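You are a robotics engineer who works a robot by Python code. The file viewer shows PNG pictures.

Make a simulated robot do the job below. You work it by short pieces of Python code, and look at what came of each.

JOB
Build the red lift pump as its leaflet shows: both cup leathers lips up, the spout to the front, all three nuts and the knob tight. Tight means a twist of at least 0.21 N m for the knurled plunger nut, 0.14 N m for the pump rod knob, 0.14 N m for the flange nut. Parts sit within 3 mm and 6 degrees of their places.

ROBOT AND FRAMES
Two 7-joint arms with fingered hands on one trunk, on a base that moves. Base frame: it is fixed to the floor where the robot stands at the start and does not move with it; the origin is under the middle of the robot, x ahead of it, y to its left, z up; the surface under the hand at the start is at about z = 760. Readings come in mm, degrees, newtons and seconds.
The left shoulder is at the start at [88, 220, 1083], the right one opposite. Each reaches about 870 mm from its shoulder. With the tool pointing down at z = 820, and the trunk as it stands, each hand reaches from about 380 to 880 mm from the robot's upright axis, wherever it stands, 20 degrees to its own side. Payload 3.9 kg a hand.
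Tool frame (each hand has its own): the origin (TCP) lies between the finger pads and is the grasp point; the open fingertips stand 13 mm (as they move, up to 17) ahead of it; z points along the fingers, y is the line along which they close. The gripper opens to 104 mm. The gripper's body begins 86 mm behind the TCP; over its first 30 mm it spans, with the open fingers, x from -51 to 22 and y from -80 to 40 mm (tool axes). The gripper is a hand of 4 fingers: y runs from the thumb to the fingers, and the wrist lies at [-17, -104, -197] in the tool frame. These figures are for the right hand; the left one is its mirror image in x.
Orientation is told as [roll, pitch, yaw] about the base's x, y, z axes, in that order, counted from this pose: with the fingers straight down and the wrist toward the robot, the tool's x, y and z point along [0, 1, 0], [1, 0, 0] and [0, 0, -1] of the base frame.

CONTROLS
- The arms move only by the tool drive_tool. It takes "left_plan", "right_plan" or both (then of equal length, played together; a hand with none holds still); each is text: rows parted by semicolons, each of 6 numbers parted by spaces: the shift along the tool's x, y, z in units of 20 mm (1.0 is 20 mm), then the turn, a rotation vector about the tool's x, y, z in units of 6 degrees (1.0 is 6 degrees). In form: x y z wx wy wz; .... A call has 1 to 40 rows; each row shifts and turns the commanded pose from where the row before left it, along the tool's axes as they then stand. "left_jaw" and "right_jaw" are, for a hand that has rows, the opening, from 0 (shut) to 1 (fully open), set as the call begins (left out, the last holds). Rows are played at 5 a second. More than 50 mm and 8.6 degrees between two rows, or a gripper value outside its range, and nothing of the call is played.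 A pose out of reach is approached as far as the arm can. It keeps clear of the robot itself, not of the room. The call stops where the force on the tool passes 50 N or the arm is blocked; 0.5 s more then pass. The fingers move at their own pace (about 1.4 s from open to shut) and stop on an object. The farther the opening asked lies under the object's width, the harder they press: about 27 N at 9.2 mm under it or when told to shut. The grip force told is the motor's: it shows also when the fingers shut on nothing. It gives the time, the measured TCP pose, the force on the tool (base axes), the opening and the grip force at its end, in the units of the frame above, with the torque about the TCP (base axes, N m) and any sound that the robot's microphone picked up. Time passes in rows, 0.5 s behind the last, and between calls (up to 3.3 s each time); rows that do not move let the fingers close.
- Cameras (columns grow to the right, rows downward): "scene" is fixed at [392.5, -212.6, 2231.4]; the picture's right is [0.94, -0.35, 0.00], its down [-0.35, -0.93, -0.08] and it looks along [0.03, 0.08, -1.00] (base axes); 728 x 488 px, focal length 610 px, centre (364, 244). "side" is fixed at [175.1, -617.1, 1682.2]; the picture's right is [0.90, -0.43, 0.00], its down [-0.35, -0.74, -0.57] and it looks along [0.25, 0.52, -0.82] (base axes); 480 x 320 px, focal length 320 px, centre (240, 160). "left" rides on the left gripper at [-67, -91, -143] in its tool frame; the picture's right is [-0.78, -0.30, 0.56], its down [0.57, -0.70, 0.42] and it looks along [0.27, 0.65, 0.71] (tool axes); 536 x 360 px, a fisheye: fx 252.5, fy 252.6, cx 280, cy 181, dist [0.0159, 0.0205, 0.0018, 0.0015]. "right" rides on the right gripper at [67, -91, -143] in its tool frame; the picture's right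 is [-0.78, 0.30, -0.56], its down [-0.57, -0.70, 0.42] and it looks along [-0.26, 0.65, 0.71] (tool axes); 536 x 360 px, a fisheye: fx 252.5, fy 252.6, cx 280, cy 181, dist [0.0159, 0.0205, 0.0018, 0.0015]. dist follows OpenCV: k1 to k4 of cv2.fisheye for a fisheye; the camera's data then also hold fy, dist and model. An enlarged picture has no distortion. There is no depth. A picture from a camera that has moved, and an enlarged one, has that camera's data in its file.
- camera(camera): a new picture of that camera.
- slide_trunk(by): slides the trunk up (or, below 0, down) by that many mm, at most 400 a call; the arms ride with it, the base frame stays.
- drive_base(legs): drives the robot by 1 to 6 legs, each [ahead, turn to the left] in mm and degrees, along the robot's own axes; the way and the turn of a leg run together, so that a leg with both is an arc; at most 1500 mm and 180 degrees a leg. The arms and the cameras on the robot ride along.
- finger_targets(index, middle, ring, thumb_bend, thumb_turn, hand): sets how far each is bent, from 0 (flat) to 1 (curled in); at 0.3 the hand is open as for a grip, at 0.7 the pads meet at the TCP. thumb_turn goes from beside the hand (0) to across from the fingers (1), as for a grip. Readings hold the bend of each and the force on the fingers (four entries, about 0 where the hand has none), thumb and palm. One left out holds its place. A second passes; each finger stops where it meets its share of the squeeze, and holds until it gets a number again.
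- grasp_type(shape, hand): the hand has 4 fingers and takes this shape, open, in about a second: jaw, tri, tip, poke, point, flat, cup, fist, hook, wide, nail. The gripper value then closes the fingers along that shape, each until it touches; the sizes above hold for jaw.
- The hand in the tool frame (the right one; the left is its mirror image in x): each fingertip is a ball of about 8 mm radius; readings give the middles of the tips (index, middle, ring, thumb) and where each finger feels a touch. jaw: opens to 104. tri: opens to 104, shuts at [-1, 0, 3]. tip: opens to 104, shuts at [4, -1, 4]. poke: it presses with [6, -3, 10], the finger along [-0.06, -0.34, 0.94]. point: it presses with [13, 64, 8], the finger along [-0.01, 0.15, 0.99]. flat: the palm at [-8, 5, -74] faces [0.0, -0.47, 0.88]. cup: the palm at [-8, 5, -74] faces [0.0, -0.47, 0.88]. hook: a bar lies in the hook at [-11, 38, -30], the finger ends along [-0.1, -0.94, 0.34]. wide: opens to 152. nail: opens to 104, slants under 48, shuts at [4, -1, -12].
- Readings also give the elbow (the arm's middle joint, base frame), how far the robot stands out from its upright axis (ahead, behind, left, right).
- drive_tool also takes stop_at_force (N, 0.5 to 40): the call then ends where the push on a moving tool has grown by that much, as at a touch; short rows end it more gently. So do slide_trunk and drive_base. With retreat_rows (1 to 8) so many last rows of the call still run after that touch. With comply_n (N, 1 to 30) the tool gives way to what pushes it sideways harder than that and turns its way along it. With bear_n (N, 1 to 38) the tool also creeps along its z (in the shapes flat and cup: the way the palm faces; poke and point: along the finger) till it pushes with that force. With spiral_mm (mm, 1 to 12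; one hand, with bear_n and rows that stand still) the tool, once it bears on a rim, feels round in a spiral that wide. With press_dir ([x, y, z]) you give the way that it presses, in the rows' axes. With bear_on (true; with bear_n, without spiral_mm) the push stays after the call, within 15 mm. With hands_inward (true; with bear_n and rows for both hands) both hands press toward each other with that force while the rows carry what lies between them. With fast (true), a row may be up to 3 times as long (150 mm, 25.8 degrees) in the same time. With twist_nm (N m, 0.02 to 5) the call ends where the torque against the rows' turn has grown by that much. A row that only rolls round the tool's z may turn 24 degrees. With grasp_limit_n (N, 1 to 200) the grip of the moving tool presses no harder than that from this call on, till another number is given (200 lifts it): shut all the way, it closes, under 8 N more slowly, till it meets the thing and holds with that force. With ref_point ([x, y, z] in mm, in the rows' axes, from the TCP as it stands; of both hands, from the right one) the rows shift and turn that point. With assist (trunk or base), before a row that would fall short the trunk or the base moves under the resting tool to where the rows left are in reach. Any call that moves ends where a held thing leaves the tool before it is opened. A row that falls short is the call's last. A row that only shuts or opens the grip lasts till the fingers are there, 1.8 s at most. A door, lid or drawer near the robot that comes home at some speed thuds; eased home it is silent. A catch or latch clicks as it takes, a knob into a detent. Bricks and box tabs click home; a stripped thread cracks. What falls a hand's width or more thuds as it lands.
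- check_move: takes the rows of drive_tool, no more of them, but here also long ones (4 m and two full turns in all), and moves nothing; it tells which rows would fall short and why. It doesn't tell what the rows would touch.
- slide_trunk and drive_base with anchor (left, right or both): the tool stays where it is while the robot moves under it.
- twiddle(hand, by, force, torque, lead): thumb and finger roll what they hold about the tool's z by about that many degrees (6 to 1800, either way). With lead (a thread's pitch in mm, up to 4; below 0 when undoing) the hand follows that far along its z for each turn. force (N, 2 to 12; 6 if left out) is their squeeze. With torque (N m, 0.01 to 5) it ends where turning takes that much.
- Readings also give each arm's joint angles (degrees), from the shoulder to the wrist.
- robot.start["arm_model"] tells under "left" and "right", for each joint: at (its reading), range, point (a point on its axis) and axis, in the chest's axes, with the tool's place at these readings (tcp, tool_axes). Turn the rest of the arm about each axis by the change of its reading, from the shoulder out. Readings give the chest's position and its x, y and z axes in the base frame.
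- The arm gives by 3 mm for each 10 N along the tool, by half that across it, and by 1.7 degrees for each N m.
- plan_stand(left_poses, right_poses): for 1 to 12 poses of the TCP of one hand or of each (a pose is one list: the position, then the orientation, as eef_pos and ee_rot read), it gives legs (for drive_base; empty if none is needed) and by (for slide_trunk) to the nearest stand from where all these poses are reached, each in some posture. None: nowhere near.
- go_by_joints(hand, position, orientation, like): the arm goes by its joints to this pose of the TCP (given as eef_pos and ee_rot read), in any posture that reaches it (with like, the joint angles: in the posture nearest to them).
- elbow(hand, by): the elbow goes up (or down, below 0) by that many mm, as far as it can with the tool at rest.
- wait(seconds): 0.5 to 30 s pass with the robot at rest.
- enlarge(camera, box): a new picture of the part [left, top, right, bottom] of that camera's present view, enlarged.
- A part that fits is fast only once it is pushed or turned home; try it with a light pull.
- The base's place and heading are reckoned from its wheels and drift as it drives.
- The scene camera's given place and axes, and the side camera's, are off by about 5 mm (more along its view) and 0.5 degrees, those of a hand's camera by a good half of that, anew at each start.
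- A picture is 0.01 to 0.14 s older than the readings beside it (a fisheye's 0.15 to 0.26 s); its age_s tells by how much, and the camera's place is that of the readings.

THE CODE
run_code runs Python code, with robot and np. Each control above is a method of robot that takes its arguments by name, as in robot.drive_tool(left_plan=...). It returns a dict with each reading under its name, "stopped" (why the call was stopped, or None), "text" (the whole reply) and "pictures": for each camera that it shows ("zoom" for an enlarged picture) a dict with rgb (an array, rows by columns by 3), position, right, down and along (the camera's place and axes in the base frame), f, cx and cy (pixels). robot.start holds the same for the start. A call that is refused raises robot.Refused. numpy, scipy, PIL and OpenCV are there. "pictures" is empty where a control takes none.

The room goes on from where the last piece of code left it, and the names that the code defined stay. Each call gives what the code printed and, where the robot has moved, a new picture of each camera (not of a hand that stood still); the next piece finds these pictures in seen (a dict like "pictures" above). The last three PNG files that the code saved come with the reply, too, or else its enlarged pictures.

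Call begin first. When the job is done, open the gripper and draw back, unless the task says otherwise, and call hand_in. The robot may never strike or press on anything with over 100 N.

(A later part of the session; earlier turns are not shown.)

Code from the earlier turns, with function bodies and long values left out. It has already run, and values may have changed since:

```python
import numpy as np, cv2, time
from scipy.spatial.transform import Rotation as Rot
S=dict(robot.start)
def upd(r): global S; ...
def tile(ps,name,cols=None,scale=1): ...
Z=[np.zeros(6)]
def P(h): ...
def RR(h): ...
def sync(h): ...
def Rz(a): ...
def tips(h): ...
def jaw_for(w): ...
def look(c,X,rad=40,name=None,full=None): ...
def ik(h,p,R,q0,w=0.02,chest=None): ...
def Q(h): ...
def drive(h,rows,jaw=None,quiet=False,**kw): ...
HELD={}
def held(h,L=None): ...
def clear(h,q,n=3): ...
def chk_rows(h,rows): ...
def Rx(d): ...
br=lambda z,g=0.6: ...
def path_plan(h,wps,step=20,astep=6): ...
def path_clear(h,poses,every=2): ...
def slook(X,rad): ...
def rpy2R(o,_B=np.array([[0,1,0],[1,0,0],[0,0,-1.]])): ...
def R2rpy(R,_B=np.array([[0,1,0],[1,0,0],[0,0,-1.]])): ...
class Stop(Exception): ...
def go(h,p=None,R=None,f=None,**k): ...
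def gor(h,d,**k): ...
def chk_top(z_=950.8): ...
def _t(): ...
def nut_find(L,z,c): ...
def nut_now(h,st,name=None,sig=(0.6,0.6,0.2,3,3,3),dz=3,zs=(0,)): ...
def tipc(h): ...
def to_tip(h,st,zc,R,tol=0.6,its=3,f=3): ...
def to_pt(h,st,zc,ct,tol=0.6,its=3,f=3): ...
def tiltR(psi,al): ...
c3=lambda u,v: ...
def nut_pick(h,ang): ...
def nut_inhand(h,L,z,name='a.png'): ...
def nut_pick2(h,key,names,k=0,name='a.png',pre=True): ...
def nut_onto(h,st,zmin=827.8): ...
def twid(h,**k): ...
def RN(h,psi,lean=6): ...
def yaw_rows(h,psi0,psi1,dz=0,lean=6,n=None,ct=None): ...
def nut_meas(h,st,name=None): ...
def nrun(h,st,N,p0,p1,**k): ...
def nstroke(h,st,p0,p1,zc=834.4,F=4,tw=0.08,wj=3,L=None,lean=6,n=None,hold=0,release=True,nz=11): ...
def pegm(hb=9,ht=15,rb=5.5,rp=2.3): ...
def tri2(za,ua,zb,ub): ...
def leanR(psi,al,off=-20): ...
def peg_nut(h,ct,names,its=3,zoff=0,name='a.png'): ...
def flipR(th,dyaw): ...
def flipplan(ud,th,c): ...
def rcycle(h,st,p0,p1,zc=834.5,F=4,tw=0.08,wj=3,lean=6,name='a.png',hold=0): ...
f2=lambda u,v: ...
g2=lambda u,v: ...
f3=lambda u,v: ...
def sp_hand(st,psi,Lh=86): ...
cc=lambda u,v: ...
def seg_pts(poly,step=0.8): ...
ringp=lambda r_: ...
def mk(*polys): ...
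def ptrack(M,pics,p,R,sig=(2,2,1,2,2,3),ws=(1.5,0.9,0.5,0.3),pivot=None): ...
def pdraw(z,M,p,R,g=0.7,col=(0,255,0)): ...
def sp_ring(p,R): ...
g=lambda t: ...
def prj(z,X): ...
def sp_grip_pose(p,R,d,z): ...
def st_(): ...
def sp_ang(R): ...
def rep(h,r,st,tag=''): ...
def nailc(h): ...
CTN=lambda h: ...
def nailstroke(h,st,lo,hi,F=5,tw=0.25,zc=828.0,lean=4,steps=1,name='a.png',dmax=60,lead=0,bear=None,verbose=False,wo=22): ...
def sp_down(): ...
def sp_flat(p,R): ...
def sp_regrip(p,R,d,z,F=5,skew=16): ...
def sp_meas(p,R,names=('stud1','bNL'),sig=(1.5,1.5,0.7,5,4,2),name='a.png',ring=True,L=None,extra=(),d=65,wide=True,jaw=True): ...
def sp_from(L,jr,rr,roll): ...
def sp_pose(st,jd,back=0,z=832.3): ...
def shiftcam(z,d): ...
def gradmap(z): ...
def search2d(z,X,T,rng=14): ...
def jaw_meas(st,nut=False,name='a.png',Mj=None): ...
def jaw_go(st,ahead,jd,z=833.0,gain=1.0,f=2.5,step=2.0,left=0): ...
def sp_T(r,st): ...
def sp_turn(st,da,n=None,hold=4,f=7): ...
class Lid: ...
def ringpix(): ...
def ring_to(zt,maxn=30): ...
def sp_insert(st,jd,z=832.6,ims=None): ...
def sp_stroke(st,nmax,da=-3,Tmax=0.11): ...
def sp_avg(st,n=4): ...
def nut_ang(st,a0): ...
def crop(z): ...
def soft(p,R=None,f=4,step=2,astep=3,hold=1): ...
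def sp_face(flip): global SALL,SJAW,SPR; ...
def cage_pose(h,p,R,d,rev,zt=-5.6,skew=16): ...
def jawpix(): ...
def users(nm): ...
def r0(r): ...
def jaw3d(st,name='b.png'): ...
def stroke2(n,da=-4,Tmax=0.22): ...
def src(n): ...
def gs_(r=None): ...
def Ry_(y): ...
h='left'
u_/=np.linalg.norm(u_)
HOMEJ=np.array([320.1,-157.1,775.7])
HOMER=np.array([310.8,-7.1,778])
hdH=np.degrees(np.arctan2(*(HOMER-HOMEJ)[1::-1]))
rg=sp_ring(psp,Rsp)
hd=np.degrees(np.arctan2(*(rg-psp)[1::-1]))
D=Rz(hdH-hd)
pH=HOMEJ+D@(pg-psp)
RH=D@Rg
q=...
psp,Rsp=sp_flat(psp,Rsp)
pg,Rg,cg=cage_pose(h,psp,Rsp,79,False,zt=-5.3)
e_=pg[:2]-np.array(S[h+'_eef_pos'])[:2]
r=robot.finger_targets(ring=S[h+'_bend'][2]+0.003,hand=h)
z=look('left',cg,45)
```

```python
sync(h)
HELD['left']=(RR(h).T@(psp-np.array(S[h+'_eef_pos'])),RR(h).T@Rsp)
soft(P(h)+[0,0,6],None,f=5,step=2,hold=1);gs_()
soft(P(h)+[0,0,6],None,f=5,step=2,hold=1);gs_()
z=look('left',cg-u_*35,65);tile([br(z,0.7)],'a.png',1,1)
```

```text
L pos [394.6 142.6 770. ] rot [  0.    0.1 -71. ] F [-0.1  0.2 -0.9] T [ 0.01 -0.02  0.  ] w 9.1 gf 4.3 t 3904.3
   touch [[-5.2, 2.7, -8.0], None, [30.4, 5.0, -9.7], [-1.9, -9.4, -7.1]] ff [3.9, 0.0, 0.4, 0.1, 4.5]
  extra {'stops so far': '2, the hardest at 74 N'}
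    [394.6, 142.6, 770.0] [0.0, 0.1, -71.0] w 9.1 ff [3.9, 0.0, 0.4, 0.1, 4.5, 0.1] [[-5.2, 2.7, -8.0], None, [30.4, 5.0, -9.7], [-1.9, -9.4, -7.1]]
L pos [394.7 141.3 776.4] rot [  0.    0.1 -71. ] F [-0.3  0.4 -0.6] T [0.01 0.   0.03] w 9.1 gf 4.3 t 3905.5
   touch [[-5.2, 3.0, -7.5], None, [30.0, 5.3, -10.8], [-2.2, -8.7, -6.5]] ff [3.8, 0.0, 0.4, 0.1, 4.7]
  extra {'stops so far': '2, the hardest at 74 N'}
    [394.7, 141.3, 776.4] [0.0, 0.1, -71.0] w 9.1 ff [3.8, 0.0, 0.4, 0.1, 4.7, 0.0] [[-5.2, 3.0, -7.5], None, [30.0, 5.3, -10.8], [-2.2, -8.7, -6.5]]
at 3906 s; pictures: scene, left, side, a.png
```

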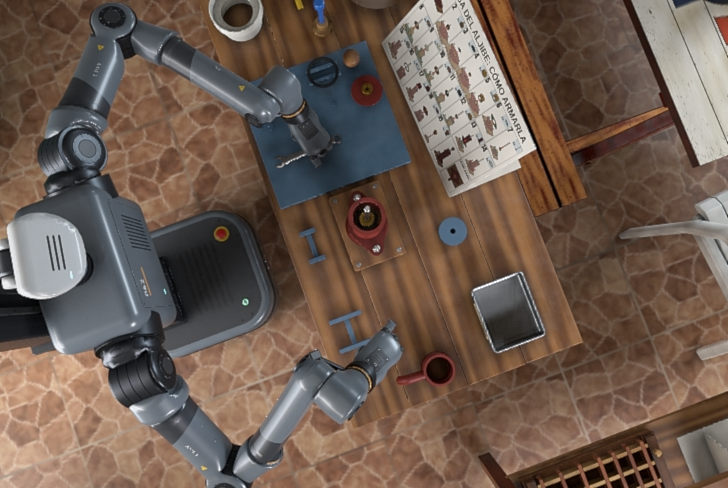

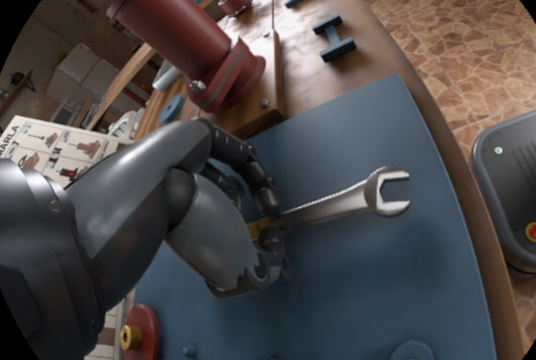

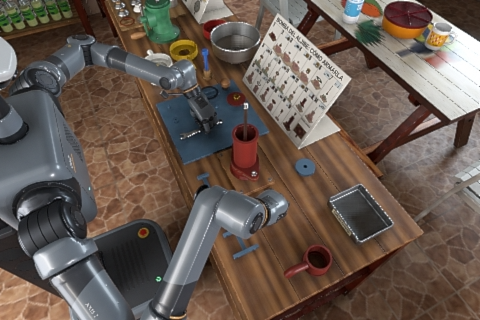

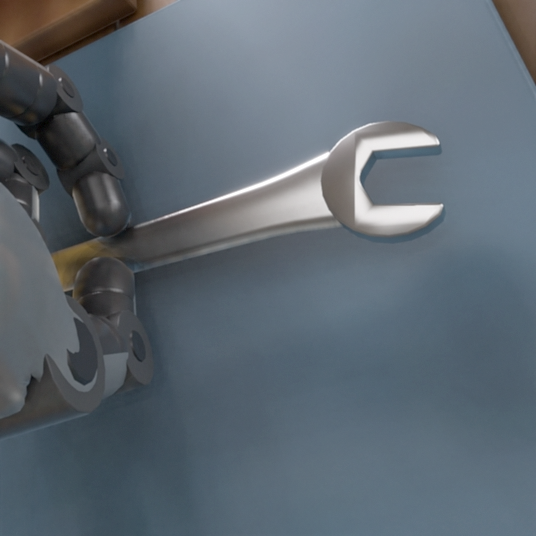

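```python
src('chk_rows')
a_,b_=HELD['left']
rg=sp_ring(psp,Rsp);hd=np.degrees(np.arctan2(*(rg-psp)[1::-1]));print(hd)
def left_for(hd1,cmxy,z):
    D=Rz(hd1-hd);R=D@Rg;u=np.array([np.cos(np.radians(hd1)),np.sin(np.radians(hd1)),0]);j=np.r_[cmxy,0]-u*68
    p=j-R@a_;p[2]=z;return p,R
uH=(HOMER-HOMEJ)*[1,1,0];uH/=np.linalg.norm(uH);cmH=HOMEJ+uH*68;print(cmH)
wps=[(np.array([385,122,779.]),Rz(30)@Rg),(np.array([360,115,779.]),Rz(60)@Rg),left_for(86,(330,85),779),left_for(88,(318,0),781),left_for(90,cmH[:2],781)]
rows,poses=path_plan(h,wps,15,5);path_clear(h,poses,3)
print(chk_rows(h,rows))
```

```text
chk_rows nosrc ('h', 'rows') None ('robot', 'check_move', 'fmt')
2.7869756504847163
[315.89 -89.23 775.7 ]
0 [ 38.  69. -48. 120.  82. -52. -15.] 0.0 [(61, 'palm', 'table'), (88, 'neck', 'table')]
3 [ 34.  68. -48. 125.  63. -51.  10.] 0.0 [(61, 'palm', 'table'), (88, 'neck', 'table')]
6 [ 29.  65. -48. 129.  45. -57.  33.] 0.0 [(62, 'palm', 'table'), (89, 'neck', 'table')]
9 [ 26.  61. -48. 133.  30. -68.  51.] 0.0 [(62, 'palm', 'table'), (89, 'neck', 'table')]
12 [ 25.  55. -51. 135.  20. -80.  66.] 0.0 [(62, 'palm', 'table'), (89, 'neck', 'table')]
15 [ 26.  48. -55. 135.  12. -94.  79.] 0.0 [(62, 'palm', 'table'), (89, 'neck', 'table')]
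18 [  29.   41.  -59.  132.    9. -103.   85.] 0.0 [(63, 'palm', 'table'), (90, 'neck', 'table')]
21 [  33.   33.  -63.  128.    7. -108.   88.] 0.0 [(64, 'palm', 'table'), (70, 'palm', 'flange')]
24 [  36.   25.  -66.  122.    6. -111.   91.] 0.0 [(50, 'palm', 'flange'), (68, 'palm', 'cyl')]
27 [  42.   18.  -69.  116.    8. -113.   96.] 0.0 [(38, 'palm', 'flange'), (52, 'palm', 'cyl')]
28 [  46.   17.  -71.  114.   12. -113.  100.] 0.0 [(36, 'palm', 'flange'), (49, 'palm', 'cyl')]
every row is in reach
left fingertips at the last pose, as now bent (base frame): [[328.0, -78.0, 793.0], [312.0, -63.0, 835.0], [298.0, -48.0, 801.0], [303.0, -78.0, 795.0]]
at 3906 s; pictures: scene, side
```

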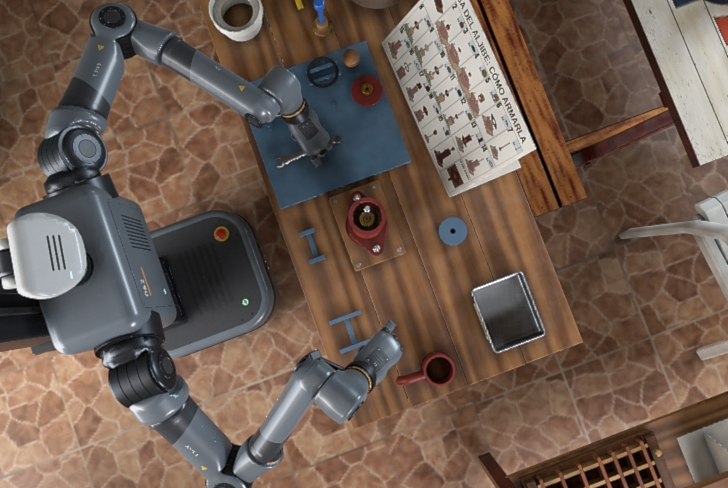

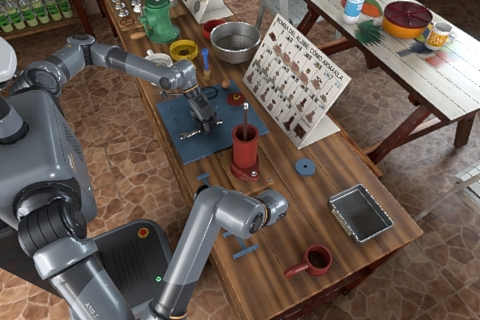

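```python
for p_,R_ in wps:
    soft(np.array(p_,float),R_,f=5,step=6,astep=3,hold=0)
    ff=S[h+'_finger forces']
    if min(ff[0],ff[4])<2.5: print('grip weak');break
print(Q(h),held(h)[0])
z=slook(np.array([316,-85,775.]),110);tile([br(z,0.8)],'a.png',1,1)
```

```text
L pos [384.8 124.  779.6] rot [ -0.1  -0.4 -41.2] F [ 0.2  0.1 -0.7] T [ 0.01  0.   -0.01] w 9.1 gf 5.2 t 3908.5
   touch [[-4.9, 2.8, -7.6], None, [30.2, 5.6, -9.2], [-2.0, -9.1, -7.5]] ff [3.9, 0.0, 0.5, 0.1, 4.9]
  extra {'stops so far': '2, the hardest at 74 N'}
L pos [359.7 115.2 780. ] rot [ -0.2  -0.1 -11. ] F [-0.1 -0.2  0.3] T [ 0.    0.02 -0.02] w 9.2 gf 4.7 t 3911.0
   touch [[-4.3, 3.6, -7.2], None, [30.0, 5.0, -10.5], [-1.7, -8.8, -6.9]] ff [3.9, 0.1, 0.3, 0.0, 5.1]
  extra {'stops so far': '2, the hardest at 74 N'}
L pos [334.2 101.2 777.5] rot [ 0.1  0.1 11.9] F [-1.2 -0.9  0.4] T [-0.02  0.02  0.03] w 9.2 gf 4.9 t 3913.1
   touch [[-5.4, 2.1, -7.3], None, [29.9, 4.4, -10.5], [-1.4, -9.3, -6.9]] ff [3.9, 0.0, 0.4, 0.0, 5.0]
  extra {'stops so far': '2, the hardest at 74 N'}
L pos [320.9  15.8 782. ] rot [ 0.3  0.1 13.8] F [-0.7 -0.8 -0.4] T [-0.02  0.    0.  ] w 9.2 gf 4.1 t 3916.9
   touch [[-5.2, 2.9, -7.0], None, [29.6, 4.7, -10.1], [-2.3, -9.1, -6.5]] ff [3.8, 0.0, 0.4, 0.1, 5.1]
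  extra {'stops so far': '2, the hardest at 74 N'}
L pos [317.6 -72.4 781.5] rot [-0.3  0.  15.8] F [-0.6  0.3 -1.4] T [ 0.02  0.02 -0.03] w 9.2 gf 4.9 t 3920.9
   touch [[-5.1, 2.6, -6.9], None, [30.5, 6.4, -10.1], [-1.7, -9.6, -7.2]] ff [4.0, 0.0, 0.4, 0.1, 5.1]
  extra {'stops so far': '2, the hardest at 74 N'}
[  42.5   14.7  -69.3  113.6    7.9 -113.9   95.9] [ 315.51 -156.89  790.66]
at 3921 s; pictures: scene, left, side, a.png
```

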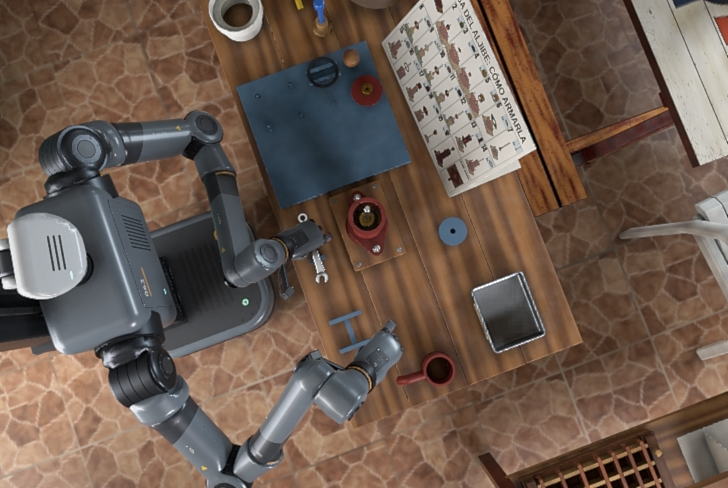

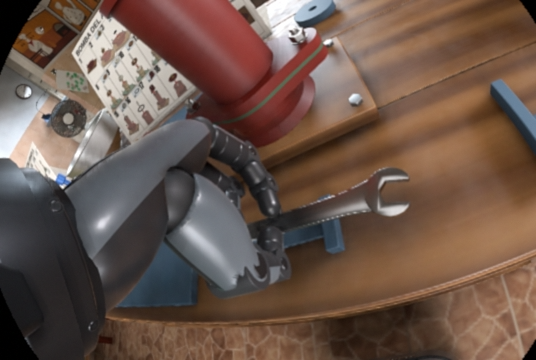

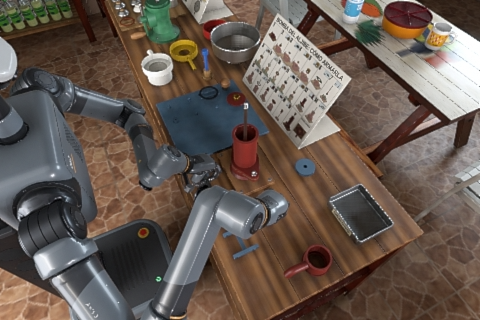

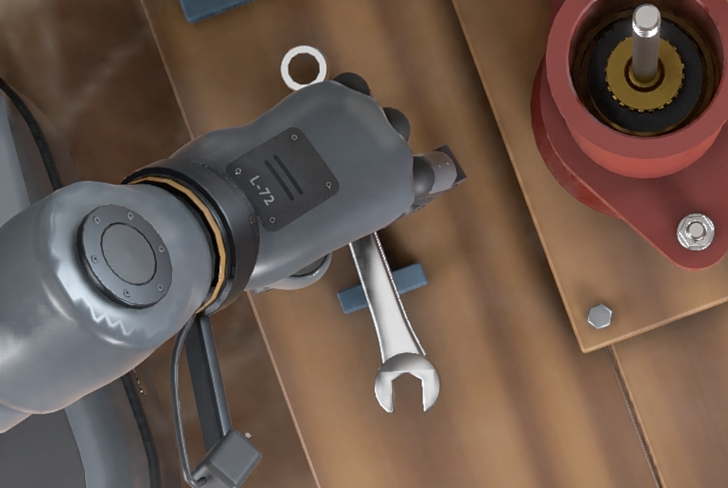

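```python
try: soft(np.r_[P(h)[:2],766.5],None,f=2.5,step=2,hold=1)
except Stop as e: sync(h)
gs_()
if S[h+'_eef_pos'][2]<770.5:
    r=drive(h,Z*3,jaw=jaw_for(13),grasp_limit_n=200,quiet=True);r=drive(h,Z*3,jaw=jaw_for(24),quiet=True);gs_()
    gor(h,(0,0,25),step=5,hold=1,f=6)
z=look('left',np.array([316,-95,772.]),80);tile([br(z,0.7)],'a.png',1,1)
```

```text
L pos [317.1 -73.2 768.5] rot [-0.3  0.  15.8] F [-0.1  0.  -0.2] T [-0.03 -0.02  0.02] w 9.2 gf 5.4 t 3923.4
   touch [[-5.4, 2.4, -8.2], None, None, [-2.0, -9.2, -6.8]] ff [4.2, 0.1, 0.0, 0.1, 5.3]
  extra {'stops so far': '2, the hardest at 74 N'}
    [317.1, -73.2, 768.5] [-0.3, 0.0, 15.8] w 9.2 ff [4.2, 0.1, 0.0, 0.1, 5.3, 0.0] [[-5.4, 2.4, -8.2], None, None, [-2.0, -9.2, -6.8]]
    [317.3, -73.4, 768.3] [-0.3, 0.0, 15.8] w 24.3 ff [0.1, 0.0, 0.0, 0.0, 0.0, 0.1] [[-5.4, 2.4, -8.2], None, None, [-2.0, -9.2, -6.8]]
L pos [318.1 -73.  792.7] rot [-0.3  0.  15.7] F [ 0.1 -0.1  0. ] T [ 0.   -0.02  0.  ] w 24.3 gf 0.1 t 3927.3
  extra {'stops so far': '2, the hardest at 74 N'}
at 3928 s; pictures: scene, left, side, a.png
```

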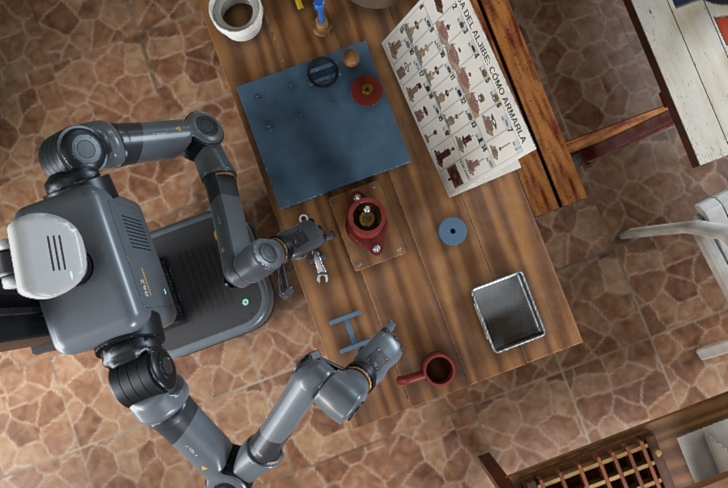

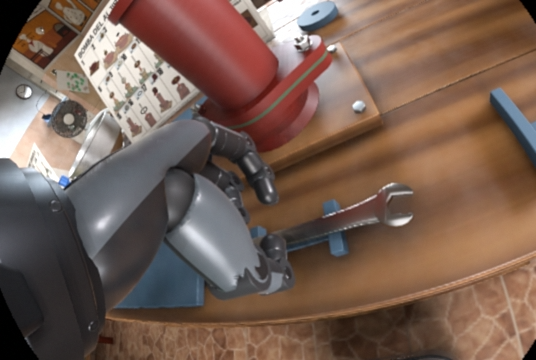

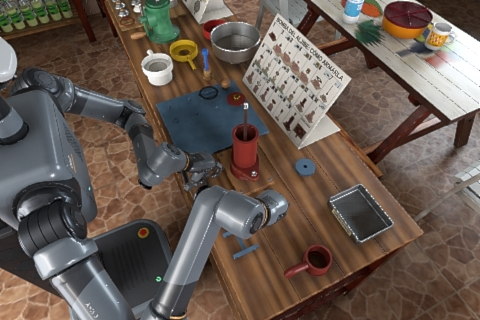

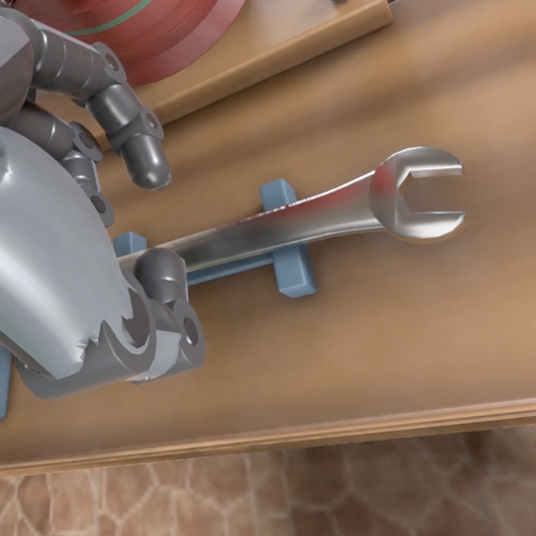

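```python
go(h,P(h)+[-10,0,25],rpy2R([0,0,0]),step=10,hold=0)
r=robot.grasp_type(shape='tri',hand=h);upd(r);sync(h)
r=drive(h,Z*7,jaw=jaw_for(26),grasp_limit_n=200,quiet=True);print(tips(h))
pr,Rr_=sp_flat(np.array([316,-157,775.7]),Rz(-104))
pr,Rr_=sp_flat(pr,Rr_)
rg=sp_ring(pr,Rr_);u_=(rg-pr)*[1,1,0];u_/=np.linalg.norm(u_);hd=np.degrees(np.arctan2(u_[1],u_[0]));cm=pr+u_*70;print(rg,hd,cm)
Rt=rpy2R([0,0,hd-90])
go(h,np.r_[cm[:2],800],Rt,step=8,hold=1)
go(h,np.r_[cm[:2],776.5],Rt,step=3,hold=2,f=3)
z=look('left',cm-u_*30,65);tile([br(z,0.7)],'a.png',1,1)
```

```text
L pos [306.9 -72.6 818.3] rot [0.2 0.2 0.4] F [-0.1 -0.8 -0.8] T [ 0.01  0.02 -0.04] w 24.3 gf 0.0 t 3928.9
  extra {'stops so far': '2, the hardest at 74 N'}
[[ -9.   21.1   4.2]
 [ 10.8  20.1   3.8]
 [ 30.   -7.2 -53.9]
 [  0.  -21.9   2.1]]
flat [ 312.09 -156.57  775.71] [   0.     0.  -106.1] 195
flat [ 312.1  -156.56  775.71] [   0.     0.  -106.1] 197
[318.13  -6.31 777.48] 87.69838523803425 [314.91 -86.62 775.71]
L pos [316.4 -85.9 797.7] rot [ 0.2 -0.3 -2.3] F [-0.5  0.4 -0.6] T [-0.02  0.01  0.01] w 27.9 gf 0.1 t 3934.2
  extra {'stops so far': '2, the hardest at 74 N'}
L pos [314.6 -86.8 776.5] rot [ 0.2 -0.3 -2.2] F [ 0.08  0.08 -0.05] T [ 0.    0.   -0.01] w 27.9 gf 0.0 t 3936.4
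  extra {'stops so far': '2, the hardest at 74 N'}
at 3937 s; pictures: scene, left, side, a.png
```

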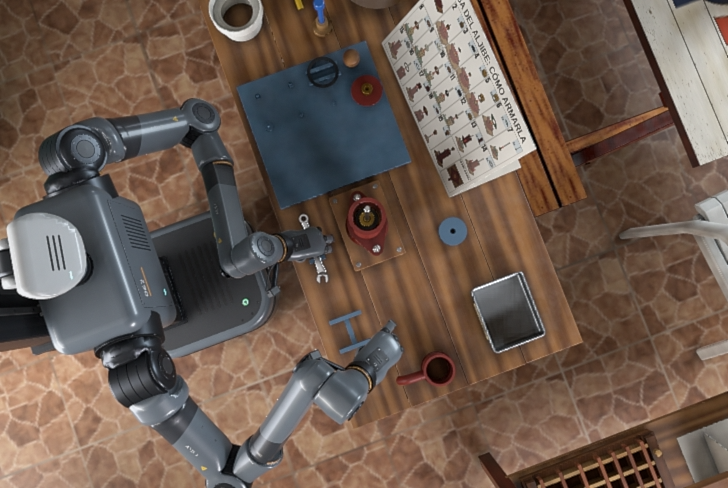

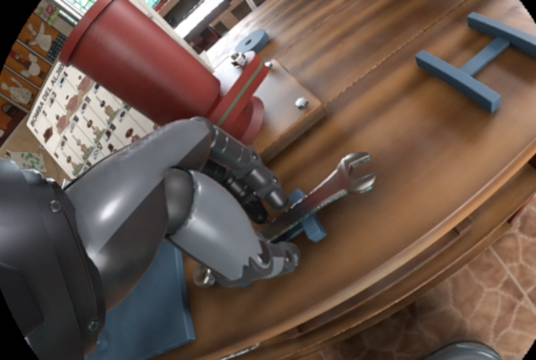

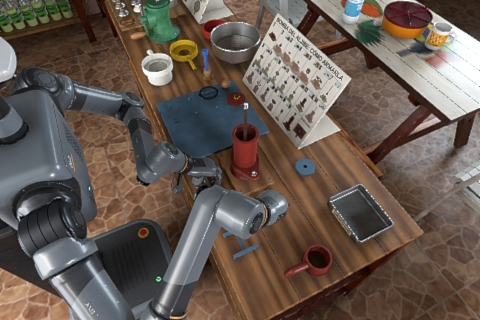

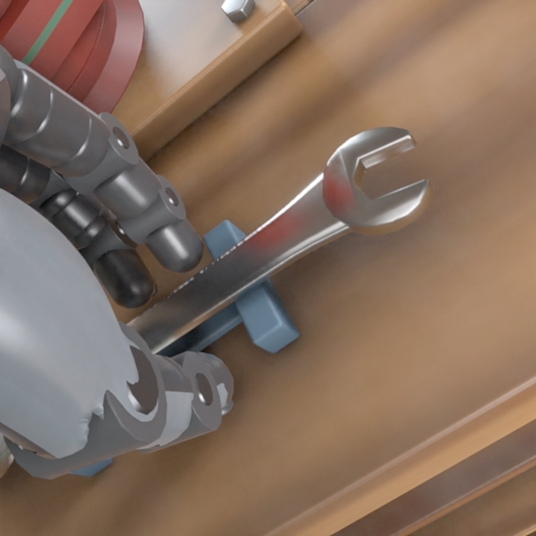

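```python
r=drive(h,Z*8,jaw=0,grasp_limit_n=12,quiet=True);gs_();print(tips(h))
z0=look('left',cm-u_*35,60)
try: soft(P(h)+[0,0,8],None,f=5,step=2,hold=2)
except Stop as e: sync(h)
gs_();print(tips(h))
z=look('left',cm-u_*35,60);tile([br(z0,0.7),br(z,0.7)],'a.png',2,1)
```

```text
[314.7, -87.0, 776.7] [0.1, -0.3, -2.2] w 9.2 ff [6.5, 4.5, 0.1, 0.1, 11.1, 0.1] [[-7.8, 4.8, 4.1], [11.8, 4.8, 3.1], None, [0.0, -9.7, 2.8]]
[[ -7.8   9.6   4.2]
 [ 11.3  11.3   2.6]
 [ 29.8  -5.7 -63. ]
 [  0.4 -13.9   1.9]]
L pos [314.4 -86.2 785.6] rot [ 0.2 -0.3 -2.2] F [-0.17 -0.17 -0.9 ] T [ 0.01 -0.01  0.04] w 8.4 gf 11.9 t 3941.4
   touch [[-8.7, 4.3, 4.2], [11.1, 4.3, 2.7], None, [-0.5, -9.0, 2.7]] ff [7.0, 3.7, 0.0, 0.1, 10.7]
  extra {'stops so far': '2, the hardest at 74 N'}
    [314.4, -86.2, 785.6] [0.2, -0.3, -2.2] w 8.4 ff [7.0, 3.7, 0.0, 0.1, 10.7, 0.1] [[-8.7, 4.3, 4.2], [11.1, 4.3, 2.7], None, [-0.5, -9.0, 2.7]]
[[ -7.8   9.4   4.7]
 [ 11.2   9.7   4.7]
 [ 29.7  -4.1 -64.8]
 [  0.  -14.2   2.6]]
at 3942 s; pictures: scene, left, side, a.png
```

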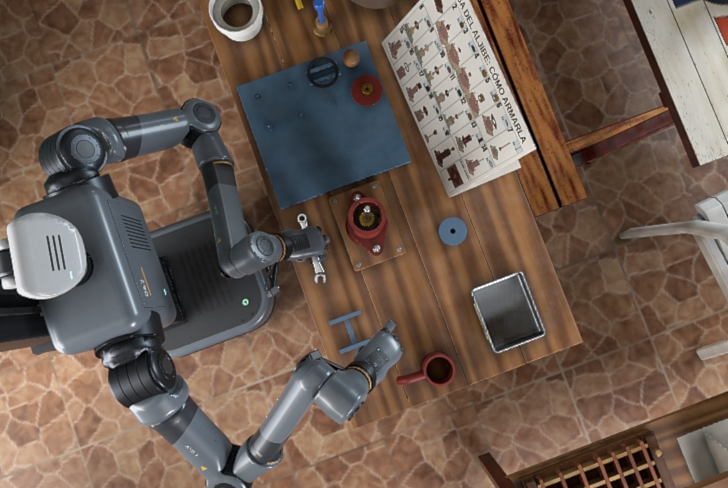

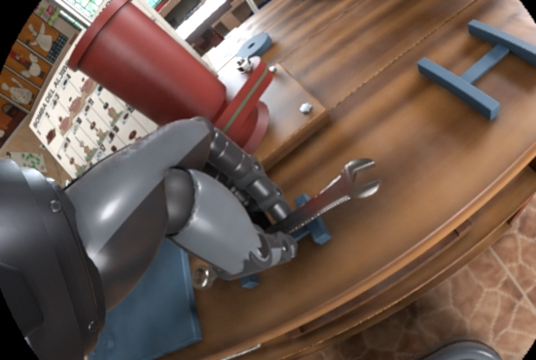

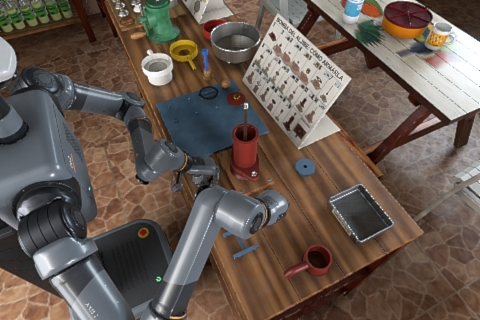

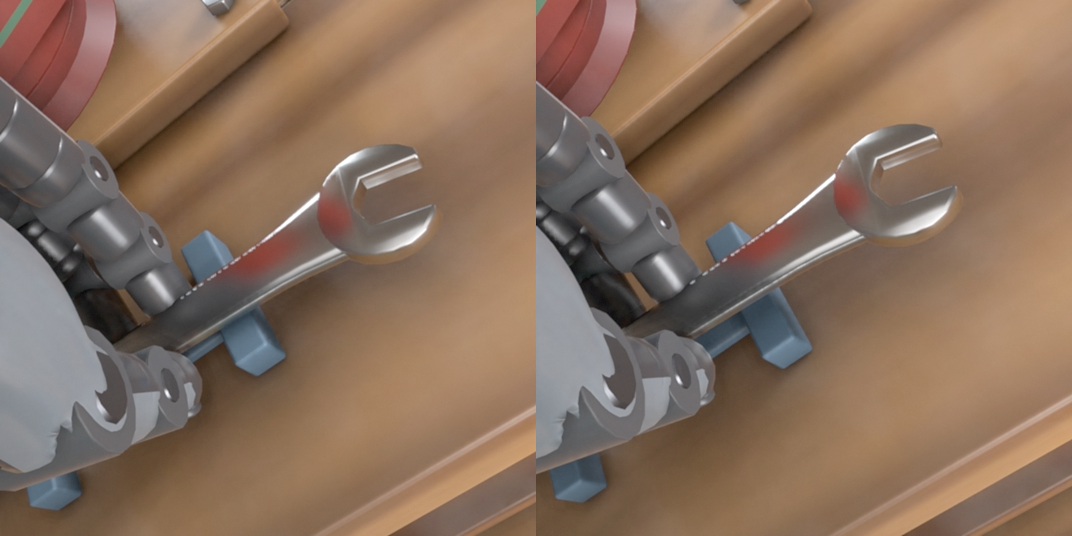

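```python
b=S[h+'_bend'];print(b)
r=robot.finger_targets(index=b[0]+0.04,middle=b[1]+0.04,hand=h);upd(r);gs_();print(S[h+'_bend'],tips(h)[[0,1,3]].tolist())
r=robot.finger_targets(thumb_bend=S[h+'_bend'][3]-0.02,hand=h);upd(r);gs_();print(S[h+'_bend'],tips(h)[[0,1,3]].tolist())
z=look('left',cm-u_*35,60);tile([br(z,0.7)],'a.png',2,1)
```

```text
[0.69, 0.69, 1.0, 0.64, 1.0]
    [314.4, -86.3, 785.4] [0.2, -0.3, -2.2] w 12.4 ff [4.1, 5.3, 0.0, 0.0, 9.5, 0.0] [[-8.7, 7.1, 5.1], [10.2, 5.0, 3.0], None, [-1.2, -8.3, 3.2]]
[0.64, 0.69, 1.0, 0.65, 1.0] [[-8.4, 12.9, 6.2], [11.2, 9.7, 4.7], [-1.9, -14.1, 2.0]]
    [314.3, -86.3, 785.6] [0.2, -0.3, -2.2] w 17.0 ff [0.0, 0.0, 0.1, 0.1, 0.0, 0.0] [[-8.7, 7.1, 5.1], [10.2, 5.0, 3.0], None, [-1.2, -8.3, 3.2]]
[0.64, 0.68, 1.0, 0.63, 1.0] [[-7.2, 13.0, 4.5], [11.2, 9.7, 4.7], [-0.9, -18.2, 2.6]]
at 3945 s; pictures: scene, left, side, a.png
```

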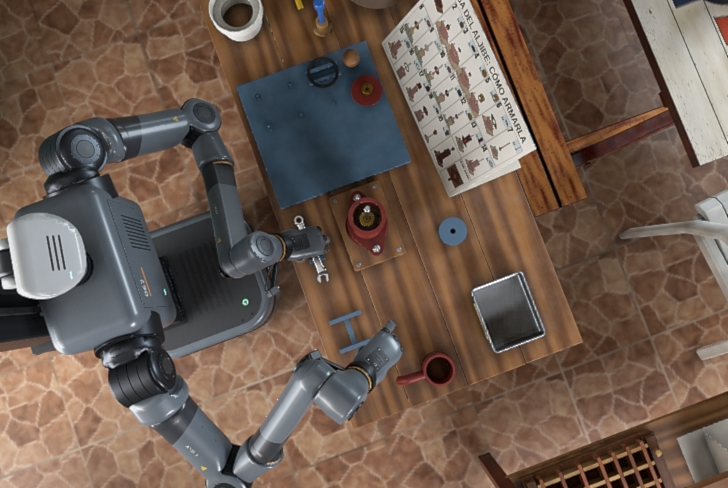

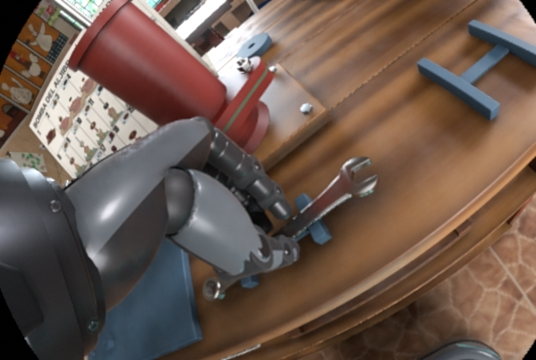

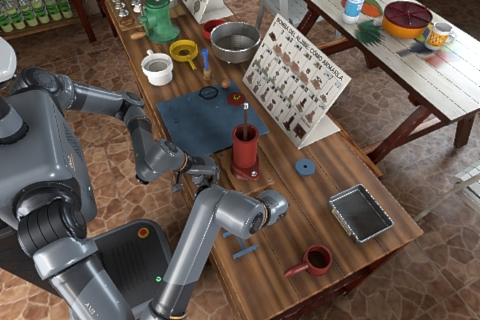

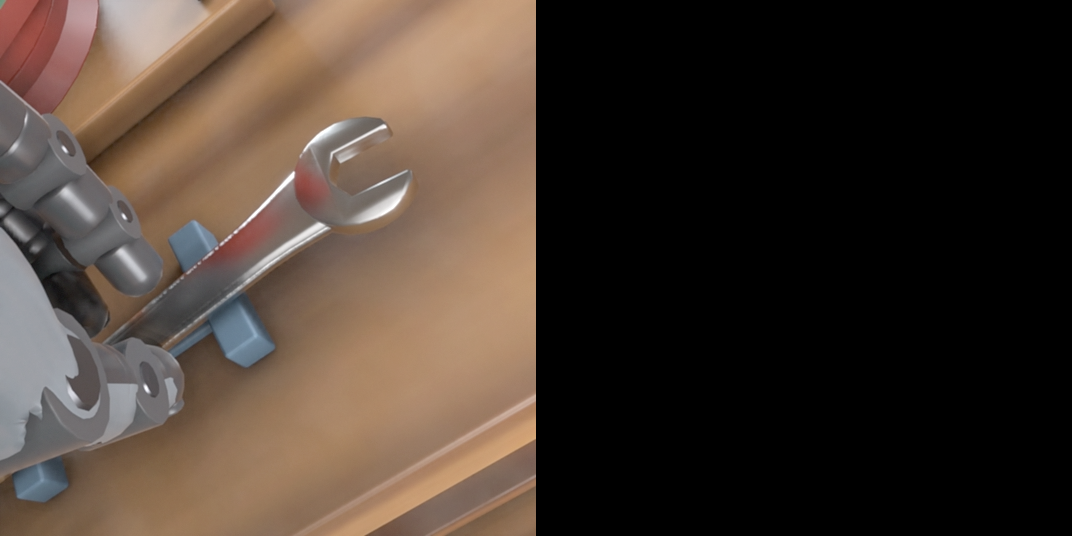

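```python
r=drive(h,Z*4,jaw=jaw_for(26),grasp_limit_n=200,quiet=True)
gor(h,(0,0,15),step=5,hold=1)
pr,Rr_=sp_flat(np.array([320,-157,775.7]),Rz(-98))
pr,Rr_=sp_flat(pr,Rr_)
rg=sp_ring(pr,Rr_);u_=(rg-pr)*[1,1,0];u_/=np.linalg.norm(u_);hd=np.degrees(np.arctan2(u_[1],u_[0]));cm=pr+u_*71;print(rg,hd,cm)
def leanT(psi,al):  # al>0: toward the thumb
    R=rpy2R([0,0,psi]);return Rot.from_rotvec(R[:,0]*np.radians(-al)).as_matrix()@R
Rl=leanT(hd-90,27);print(Rl[:,1],Rl[:,2])
s_=np.array([np.cos(np.radians(hd-90)),np.sin(np.radians(hd-90)),0])
pc=np.r_[cm[:2],774.6]-s_*1.4;pl=pc-Rl@np.array([0,-1.2,3.3]);print(pl)
r=drive(h,Z*4,jaw=jaw_for(17),grasp_limit_n=200,quiet=True);print(tips(h)[[0,1,3]]@Rl.T+pl)
q,e=ik(h,pl,Rl,Q(h));print(np.round(q),e,clear(h,q,3))
```

```text
L pos [314.8 -86.3 798.8] rot [ 0.1 -0.3 -2.2] F [ 0.5 -0.2 -0.3] T [-0.01  0.02  0.03] w 24.3 gf 0.0 t 3947.0
  extra {'stops so far': '2, the hardest at 74 N'}
flat [ 314.07 -156.09  775.7 ] [   0.    -0.  -100.7] 221
flat [ 314.08 -156.09  775.7 ] [   0.    -0.  -100.7] 221
[305.83  -5.94 777.39] 93.14416200990637 [310.18 -85.19 775.7 ]
[0.89 0.05 0.45] [ 0.45  0.02 -0.89]
[308.35 -85.29 778.09]
[[324.94 -91.79 781.96]
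 [323.38 -73.25 782.36]
 [295.5  -85.5  767.84]]
[  46.   20.  -90.  114.  -19. -106.  100.] 0.007857859030475343 [(67, 'palm', 'table'), (70, 'palm', 'flange'), (79, 'neck', 'table')]
at 3949 s; pictures: scene, left, side, 10245_zoom.png, 10247_zoom.png, 10249_zoom.png
```

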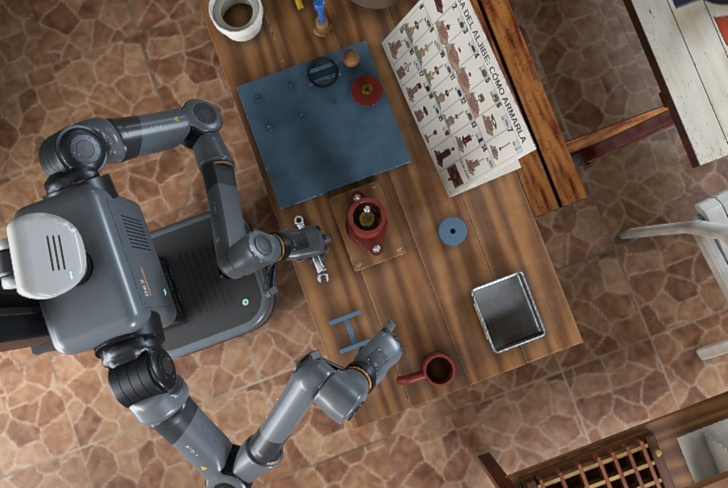

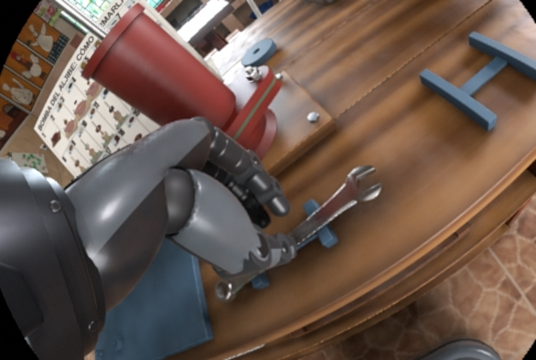

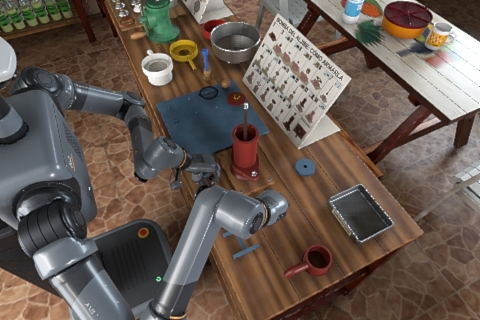

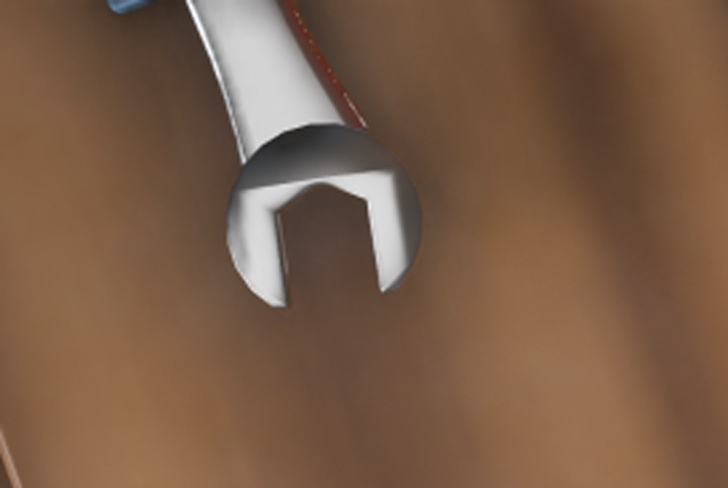

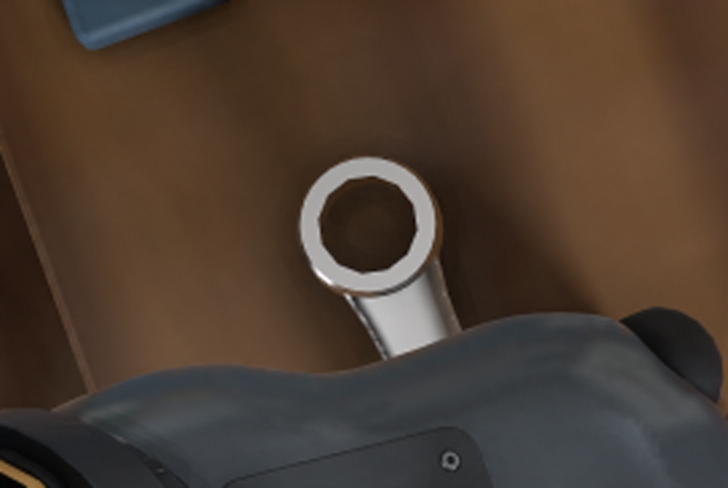

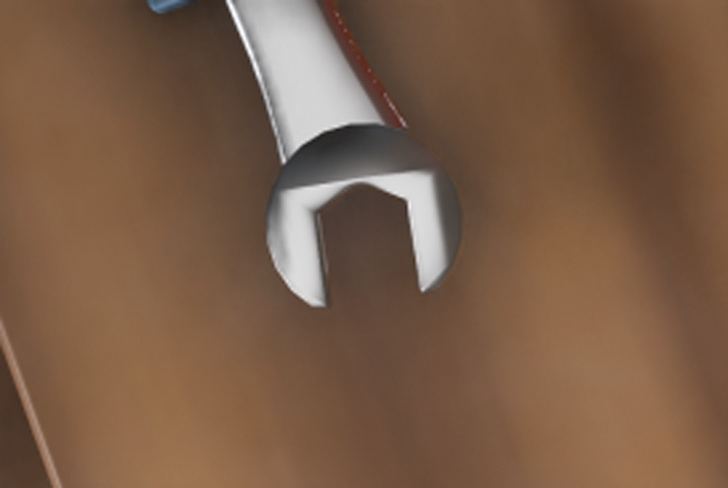

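```python
wps=[(pl-s_*3+[0,0,22],Rl),(pl-s_*3+[0,0,6],Rl)]
rows,poses=path_plan(h,wps,10,5);print(chk_rows(h,rows))
go(h,wps[0][0],Rl,step=6,astep=4,hold=1,f=5)
try:
    go(h,pl-s_*3,step=2.5,hold=1,f=3)
    go(h,pl,step=1.5,hold=2,f=3)
except Stop as e: sync(h);print(e)
gs_();print(tips(h)[[0,1,3]]@RR(h).T+np.array(S[h+'_eef_pos']))
z=look('left',cm-u_*25,55);tile([br(z,0.7)],'a.png',1,1)
```

```text
every row is in reach
left fingertips at the last pose, as now bent (base frame): [[322.0, -93.0, 788.0], [321.0, -74.0, 788.0], [273.0, -57.0, 829.0], [291.0, -87.0, 774.0]]
L pos [305.  -86.2 800. ] rot [ -0.1 -26.7   2.7] F [-0.4 -0.7 -0.5] T [ 0.01 -0.02  0.  ] w 16.7 gf 0.0 t 3950.8
  extra {'stops so far': '2, the hardest at 74 N'}
L pos [303.4 -86.5 780.4] rot [ -0.1 -26.6   2.7] F [ 1.1 -0.1  2.2] T [0.01 0.05 0.  ] w 15.6 gf 0.1 t 3953.5
   touch [None, None, None, [-4.1, -18.8, 12.5]] ff [0.0, 0.1, 0.0, 0.0, 2.1]
  STOPPED: stopped in row 10 (left hand): the force on the tool changed by as much as was asked; the commanded pose now l
  extra {'stops so far': '2, the hardest at 74 N'}
stopped in row 10 (left hand): the force on the tool changed by as much as was asked; the commanded pose now lies on the row's line, as far along as the tool got
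    [303.4, -86.5, 780.4] [-0.1, -26.6, 2.7] w 15.6 ff [0.0, 0.1, 0.0, 0.0, 2.1, 0.0] [None, None, None, [-4.1, -18.8, 12.5]]
[[319.96 -93.13 784.18]
 [318.56 -74.58 784.55]
 [291.31 -87.28 770.87]]
at 3954 s; pictures: scene, left, side, a.png
```

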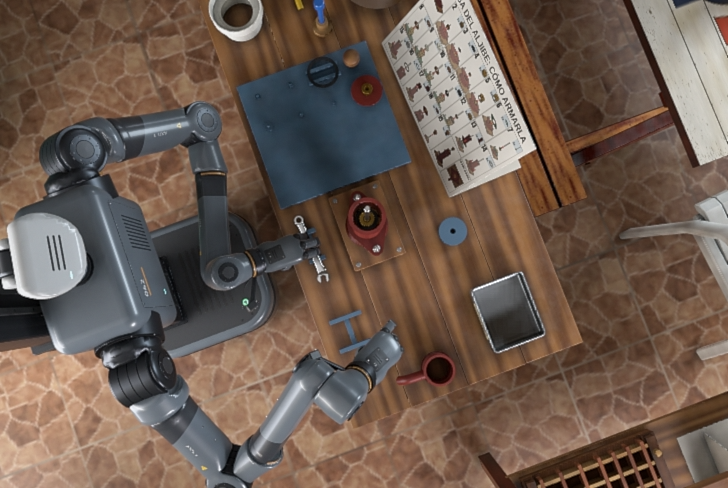

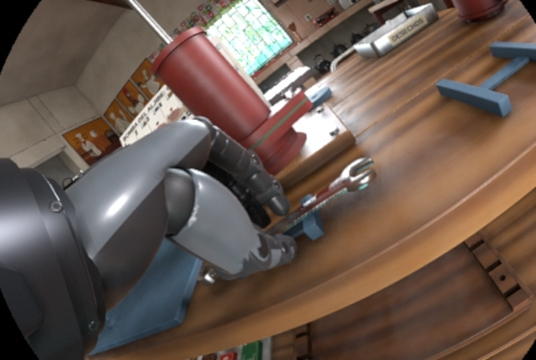

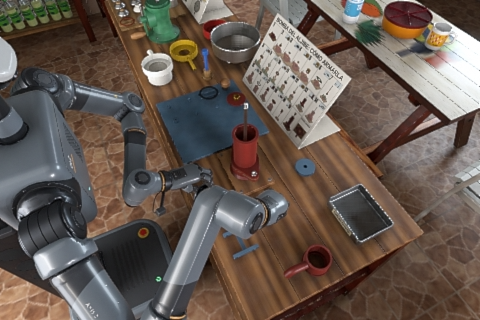

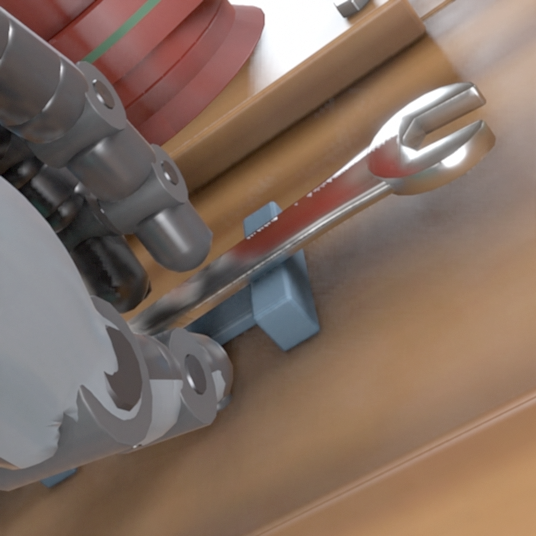

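```python
gor(h,(0,0,22),step=5,hold=0)
r=drive(h,Z*4,jaw=jaw_for(22),grasp_limit_n=200,quiet=True)
Rl=leanT(hd-90,-10)
pc=np.r_[cm[:2],774.0];pl=pc-Rl@np.array([0,-1.2,3.3]);print(pl)
print(tips(h)[[0,1,3]]@Rl.T+pl)
rows,poses=path_plan(h,[(pl+[0,0,22],Rl),(pl,Rl)],10,5);path_clear(h,poses,3);print(chk_rows(h,rows))
```

```text
L pos [306.  -85.2 801.6] rot [  0.  -26.6   2.7] F [-0.2  0.  -0.4] T [-0.03 -0.02  0.02] w 15.9 gf 0.1 t 3955.3
  extra {'stops so far': '2, the hardest at 74 N'}
[311.93 -85.1  777.04]
[[330.82 -92.27 768.91]
 [329.38 -73.92 769.9 ]
 [291.94 -85.69 777.11]]
0 [  46.   19.  -84.  118.  -14. -108.   95.] 0.0 [(80, 'palm', 'flange'), (89, 'upper', 'table')]
3 [  44.   18.  -74.  119.    0. -108.   89.] 0.0 [(64, 'palm', 'flange'), (68, 'palm', 'cyl')]
6 [  42.   15.  -64.  116.   14. -110.   83.] 0.0 [(43, 'palm', 'cyl'), (47, 'palm', 'flange')]
9 [  41.   14.  -63.  114.   18. -109.   82.] 0.0 [(28, 'palm', 'flange'), (36, 'palm', 'cyl')]
10 [  41.   15.  -63.  113.   17. -108.   82.] 0.0 [(22, 'palm', 'flange'), (36, 'palm', 'cyl')]
every row is in reach
left fingertips at the last pose, as now bent (base frame): [[331.0, -92.0, 770.0], [330.0, -73.0, 770.0], [313.0, -55.0, 831.0], [292.0, -86.0, 777.0]]
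at 3957 s; pictures: scene, left, side
```

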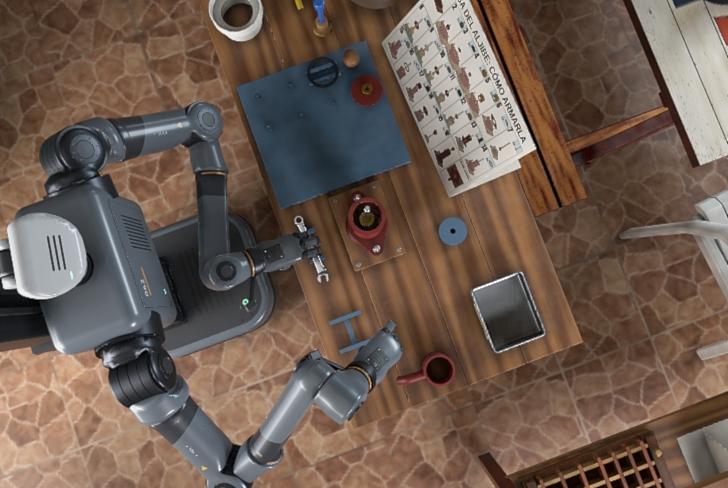

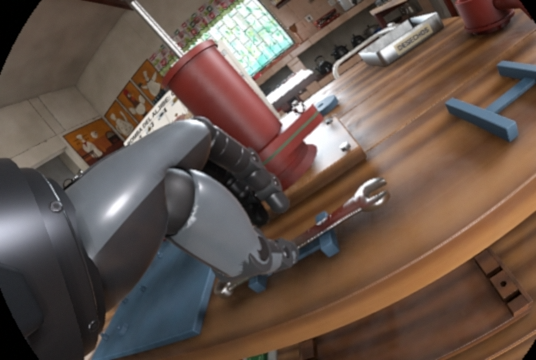

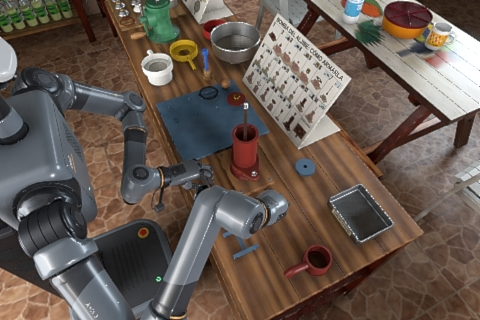

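```python
r=drive(h,Z*4,jaw=jaw_for(18),grasp_limit_n=200,quiet=True)
go(h,pl+[0,0,20],Rl,step=6,astep=4,hold=1,f=5)
try: go(h,pl+[0,0,0.3],step=2.5,hold=2,f=3)
except Stop as e: sync(h);print(e)
gs_();print(tips(h)[[0,1,3]]@RR(h).T+np.array(S[h+'_eef_pos']))
r=drive(h,Z*8,jaw=0,grasp_limit_n=14,quiet=True);gs_();print(tips(h)[[0,1,3]]@RR(h).T+np.array(S[h+'_eef_pos']))
z0=look('left',cm-u_*35,60)
try: soft(P(h)+[0,0,7],None,f=5,step=2,hold=6)
except Stop as e: sync(h)
gs_();print(tips(h)[[0,1,3]])
z=look('left',cm-u_*35,60);tile([br(z0,0.7),br(z,0.7)],'a.png',2,1)
```

```text
L pos [312.  -86.2 797.8] rot [-0.4 10.   2.9] F [-0.4  0.2  0.3] T [0.   0.01 0.02] w 16.6 gf 0.1 t 3959.9
  extra {'stops so far': '2, the hardest at 74 N'}
L pos [312.8 -85.5 777. ] rot [-0.5  9.9  2.9] F [-0.17 -0.19 -0.09] T [ 0.   -0.01 -0.02] w 16.6 gf 0.1 t 3962.1
  extra {'stops so far': '2, the hardest at 74 N'}
    [312.8, -85.5, 777.0] [-0.5, 9.9, 2.9] w 16.6 ff [0.1, 0.1, 0.1, 0.0, 0.0, 0.1] [None, None, None, [-3.2, -20.2, 13.2]]
[[329.33 -92.48 770.66]
 [327.89 -73.63 770.32]
 [294.8  -86.85 777.73]]
    [314.5, -84.7, 776.1] [-0.5, 9.8, 2.9] w 7.3 ff [0.3, 5.5, 0.0, 0.0, 0.0, 0.0] [[-5.3, 12.1, -14.5], [16.5, 10.1, 12.1], None, None]
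[[323.56 -90.96 771.99]
 [326.04 -73.23 769.85]
 [316.22 -85.5  778.15]]
L pos [311.9 -84.7 783.9] rot [-0.5  9.9  2.9] F [ 0.14 -0.09 -0.86] T [0.02 0.02 0.03] w 3.4 gf 14.2 t 3967.2
   touch [[-6.7, 8.9, -12.5], None, None, None] ff [0.6, 0.0, 0.0, 0.0, 0.1]
  extra {'stops so far': '2, the hardest at 74 N'}
    [311.9, -84.7, 783.9] [-0.5, 9.9, 2.9] w 3.4 ff [0.6, 0.0, 0.0, 0.0, 0.1, 0.1] [[-6.7, 8.9, -12.5], None, None, None]
[[-7.   6.1  2.7]
 [11.2  7.2  2.3]
 [-0.4  1.  -1.4]]
at 3968 s; pictures: scene, left, side, a.png
```

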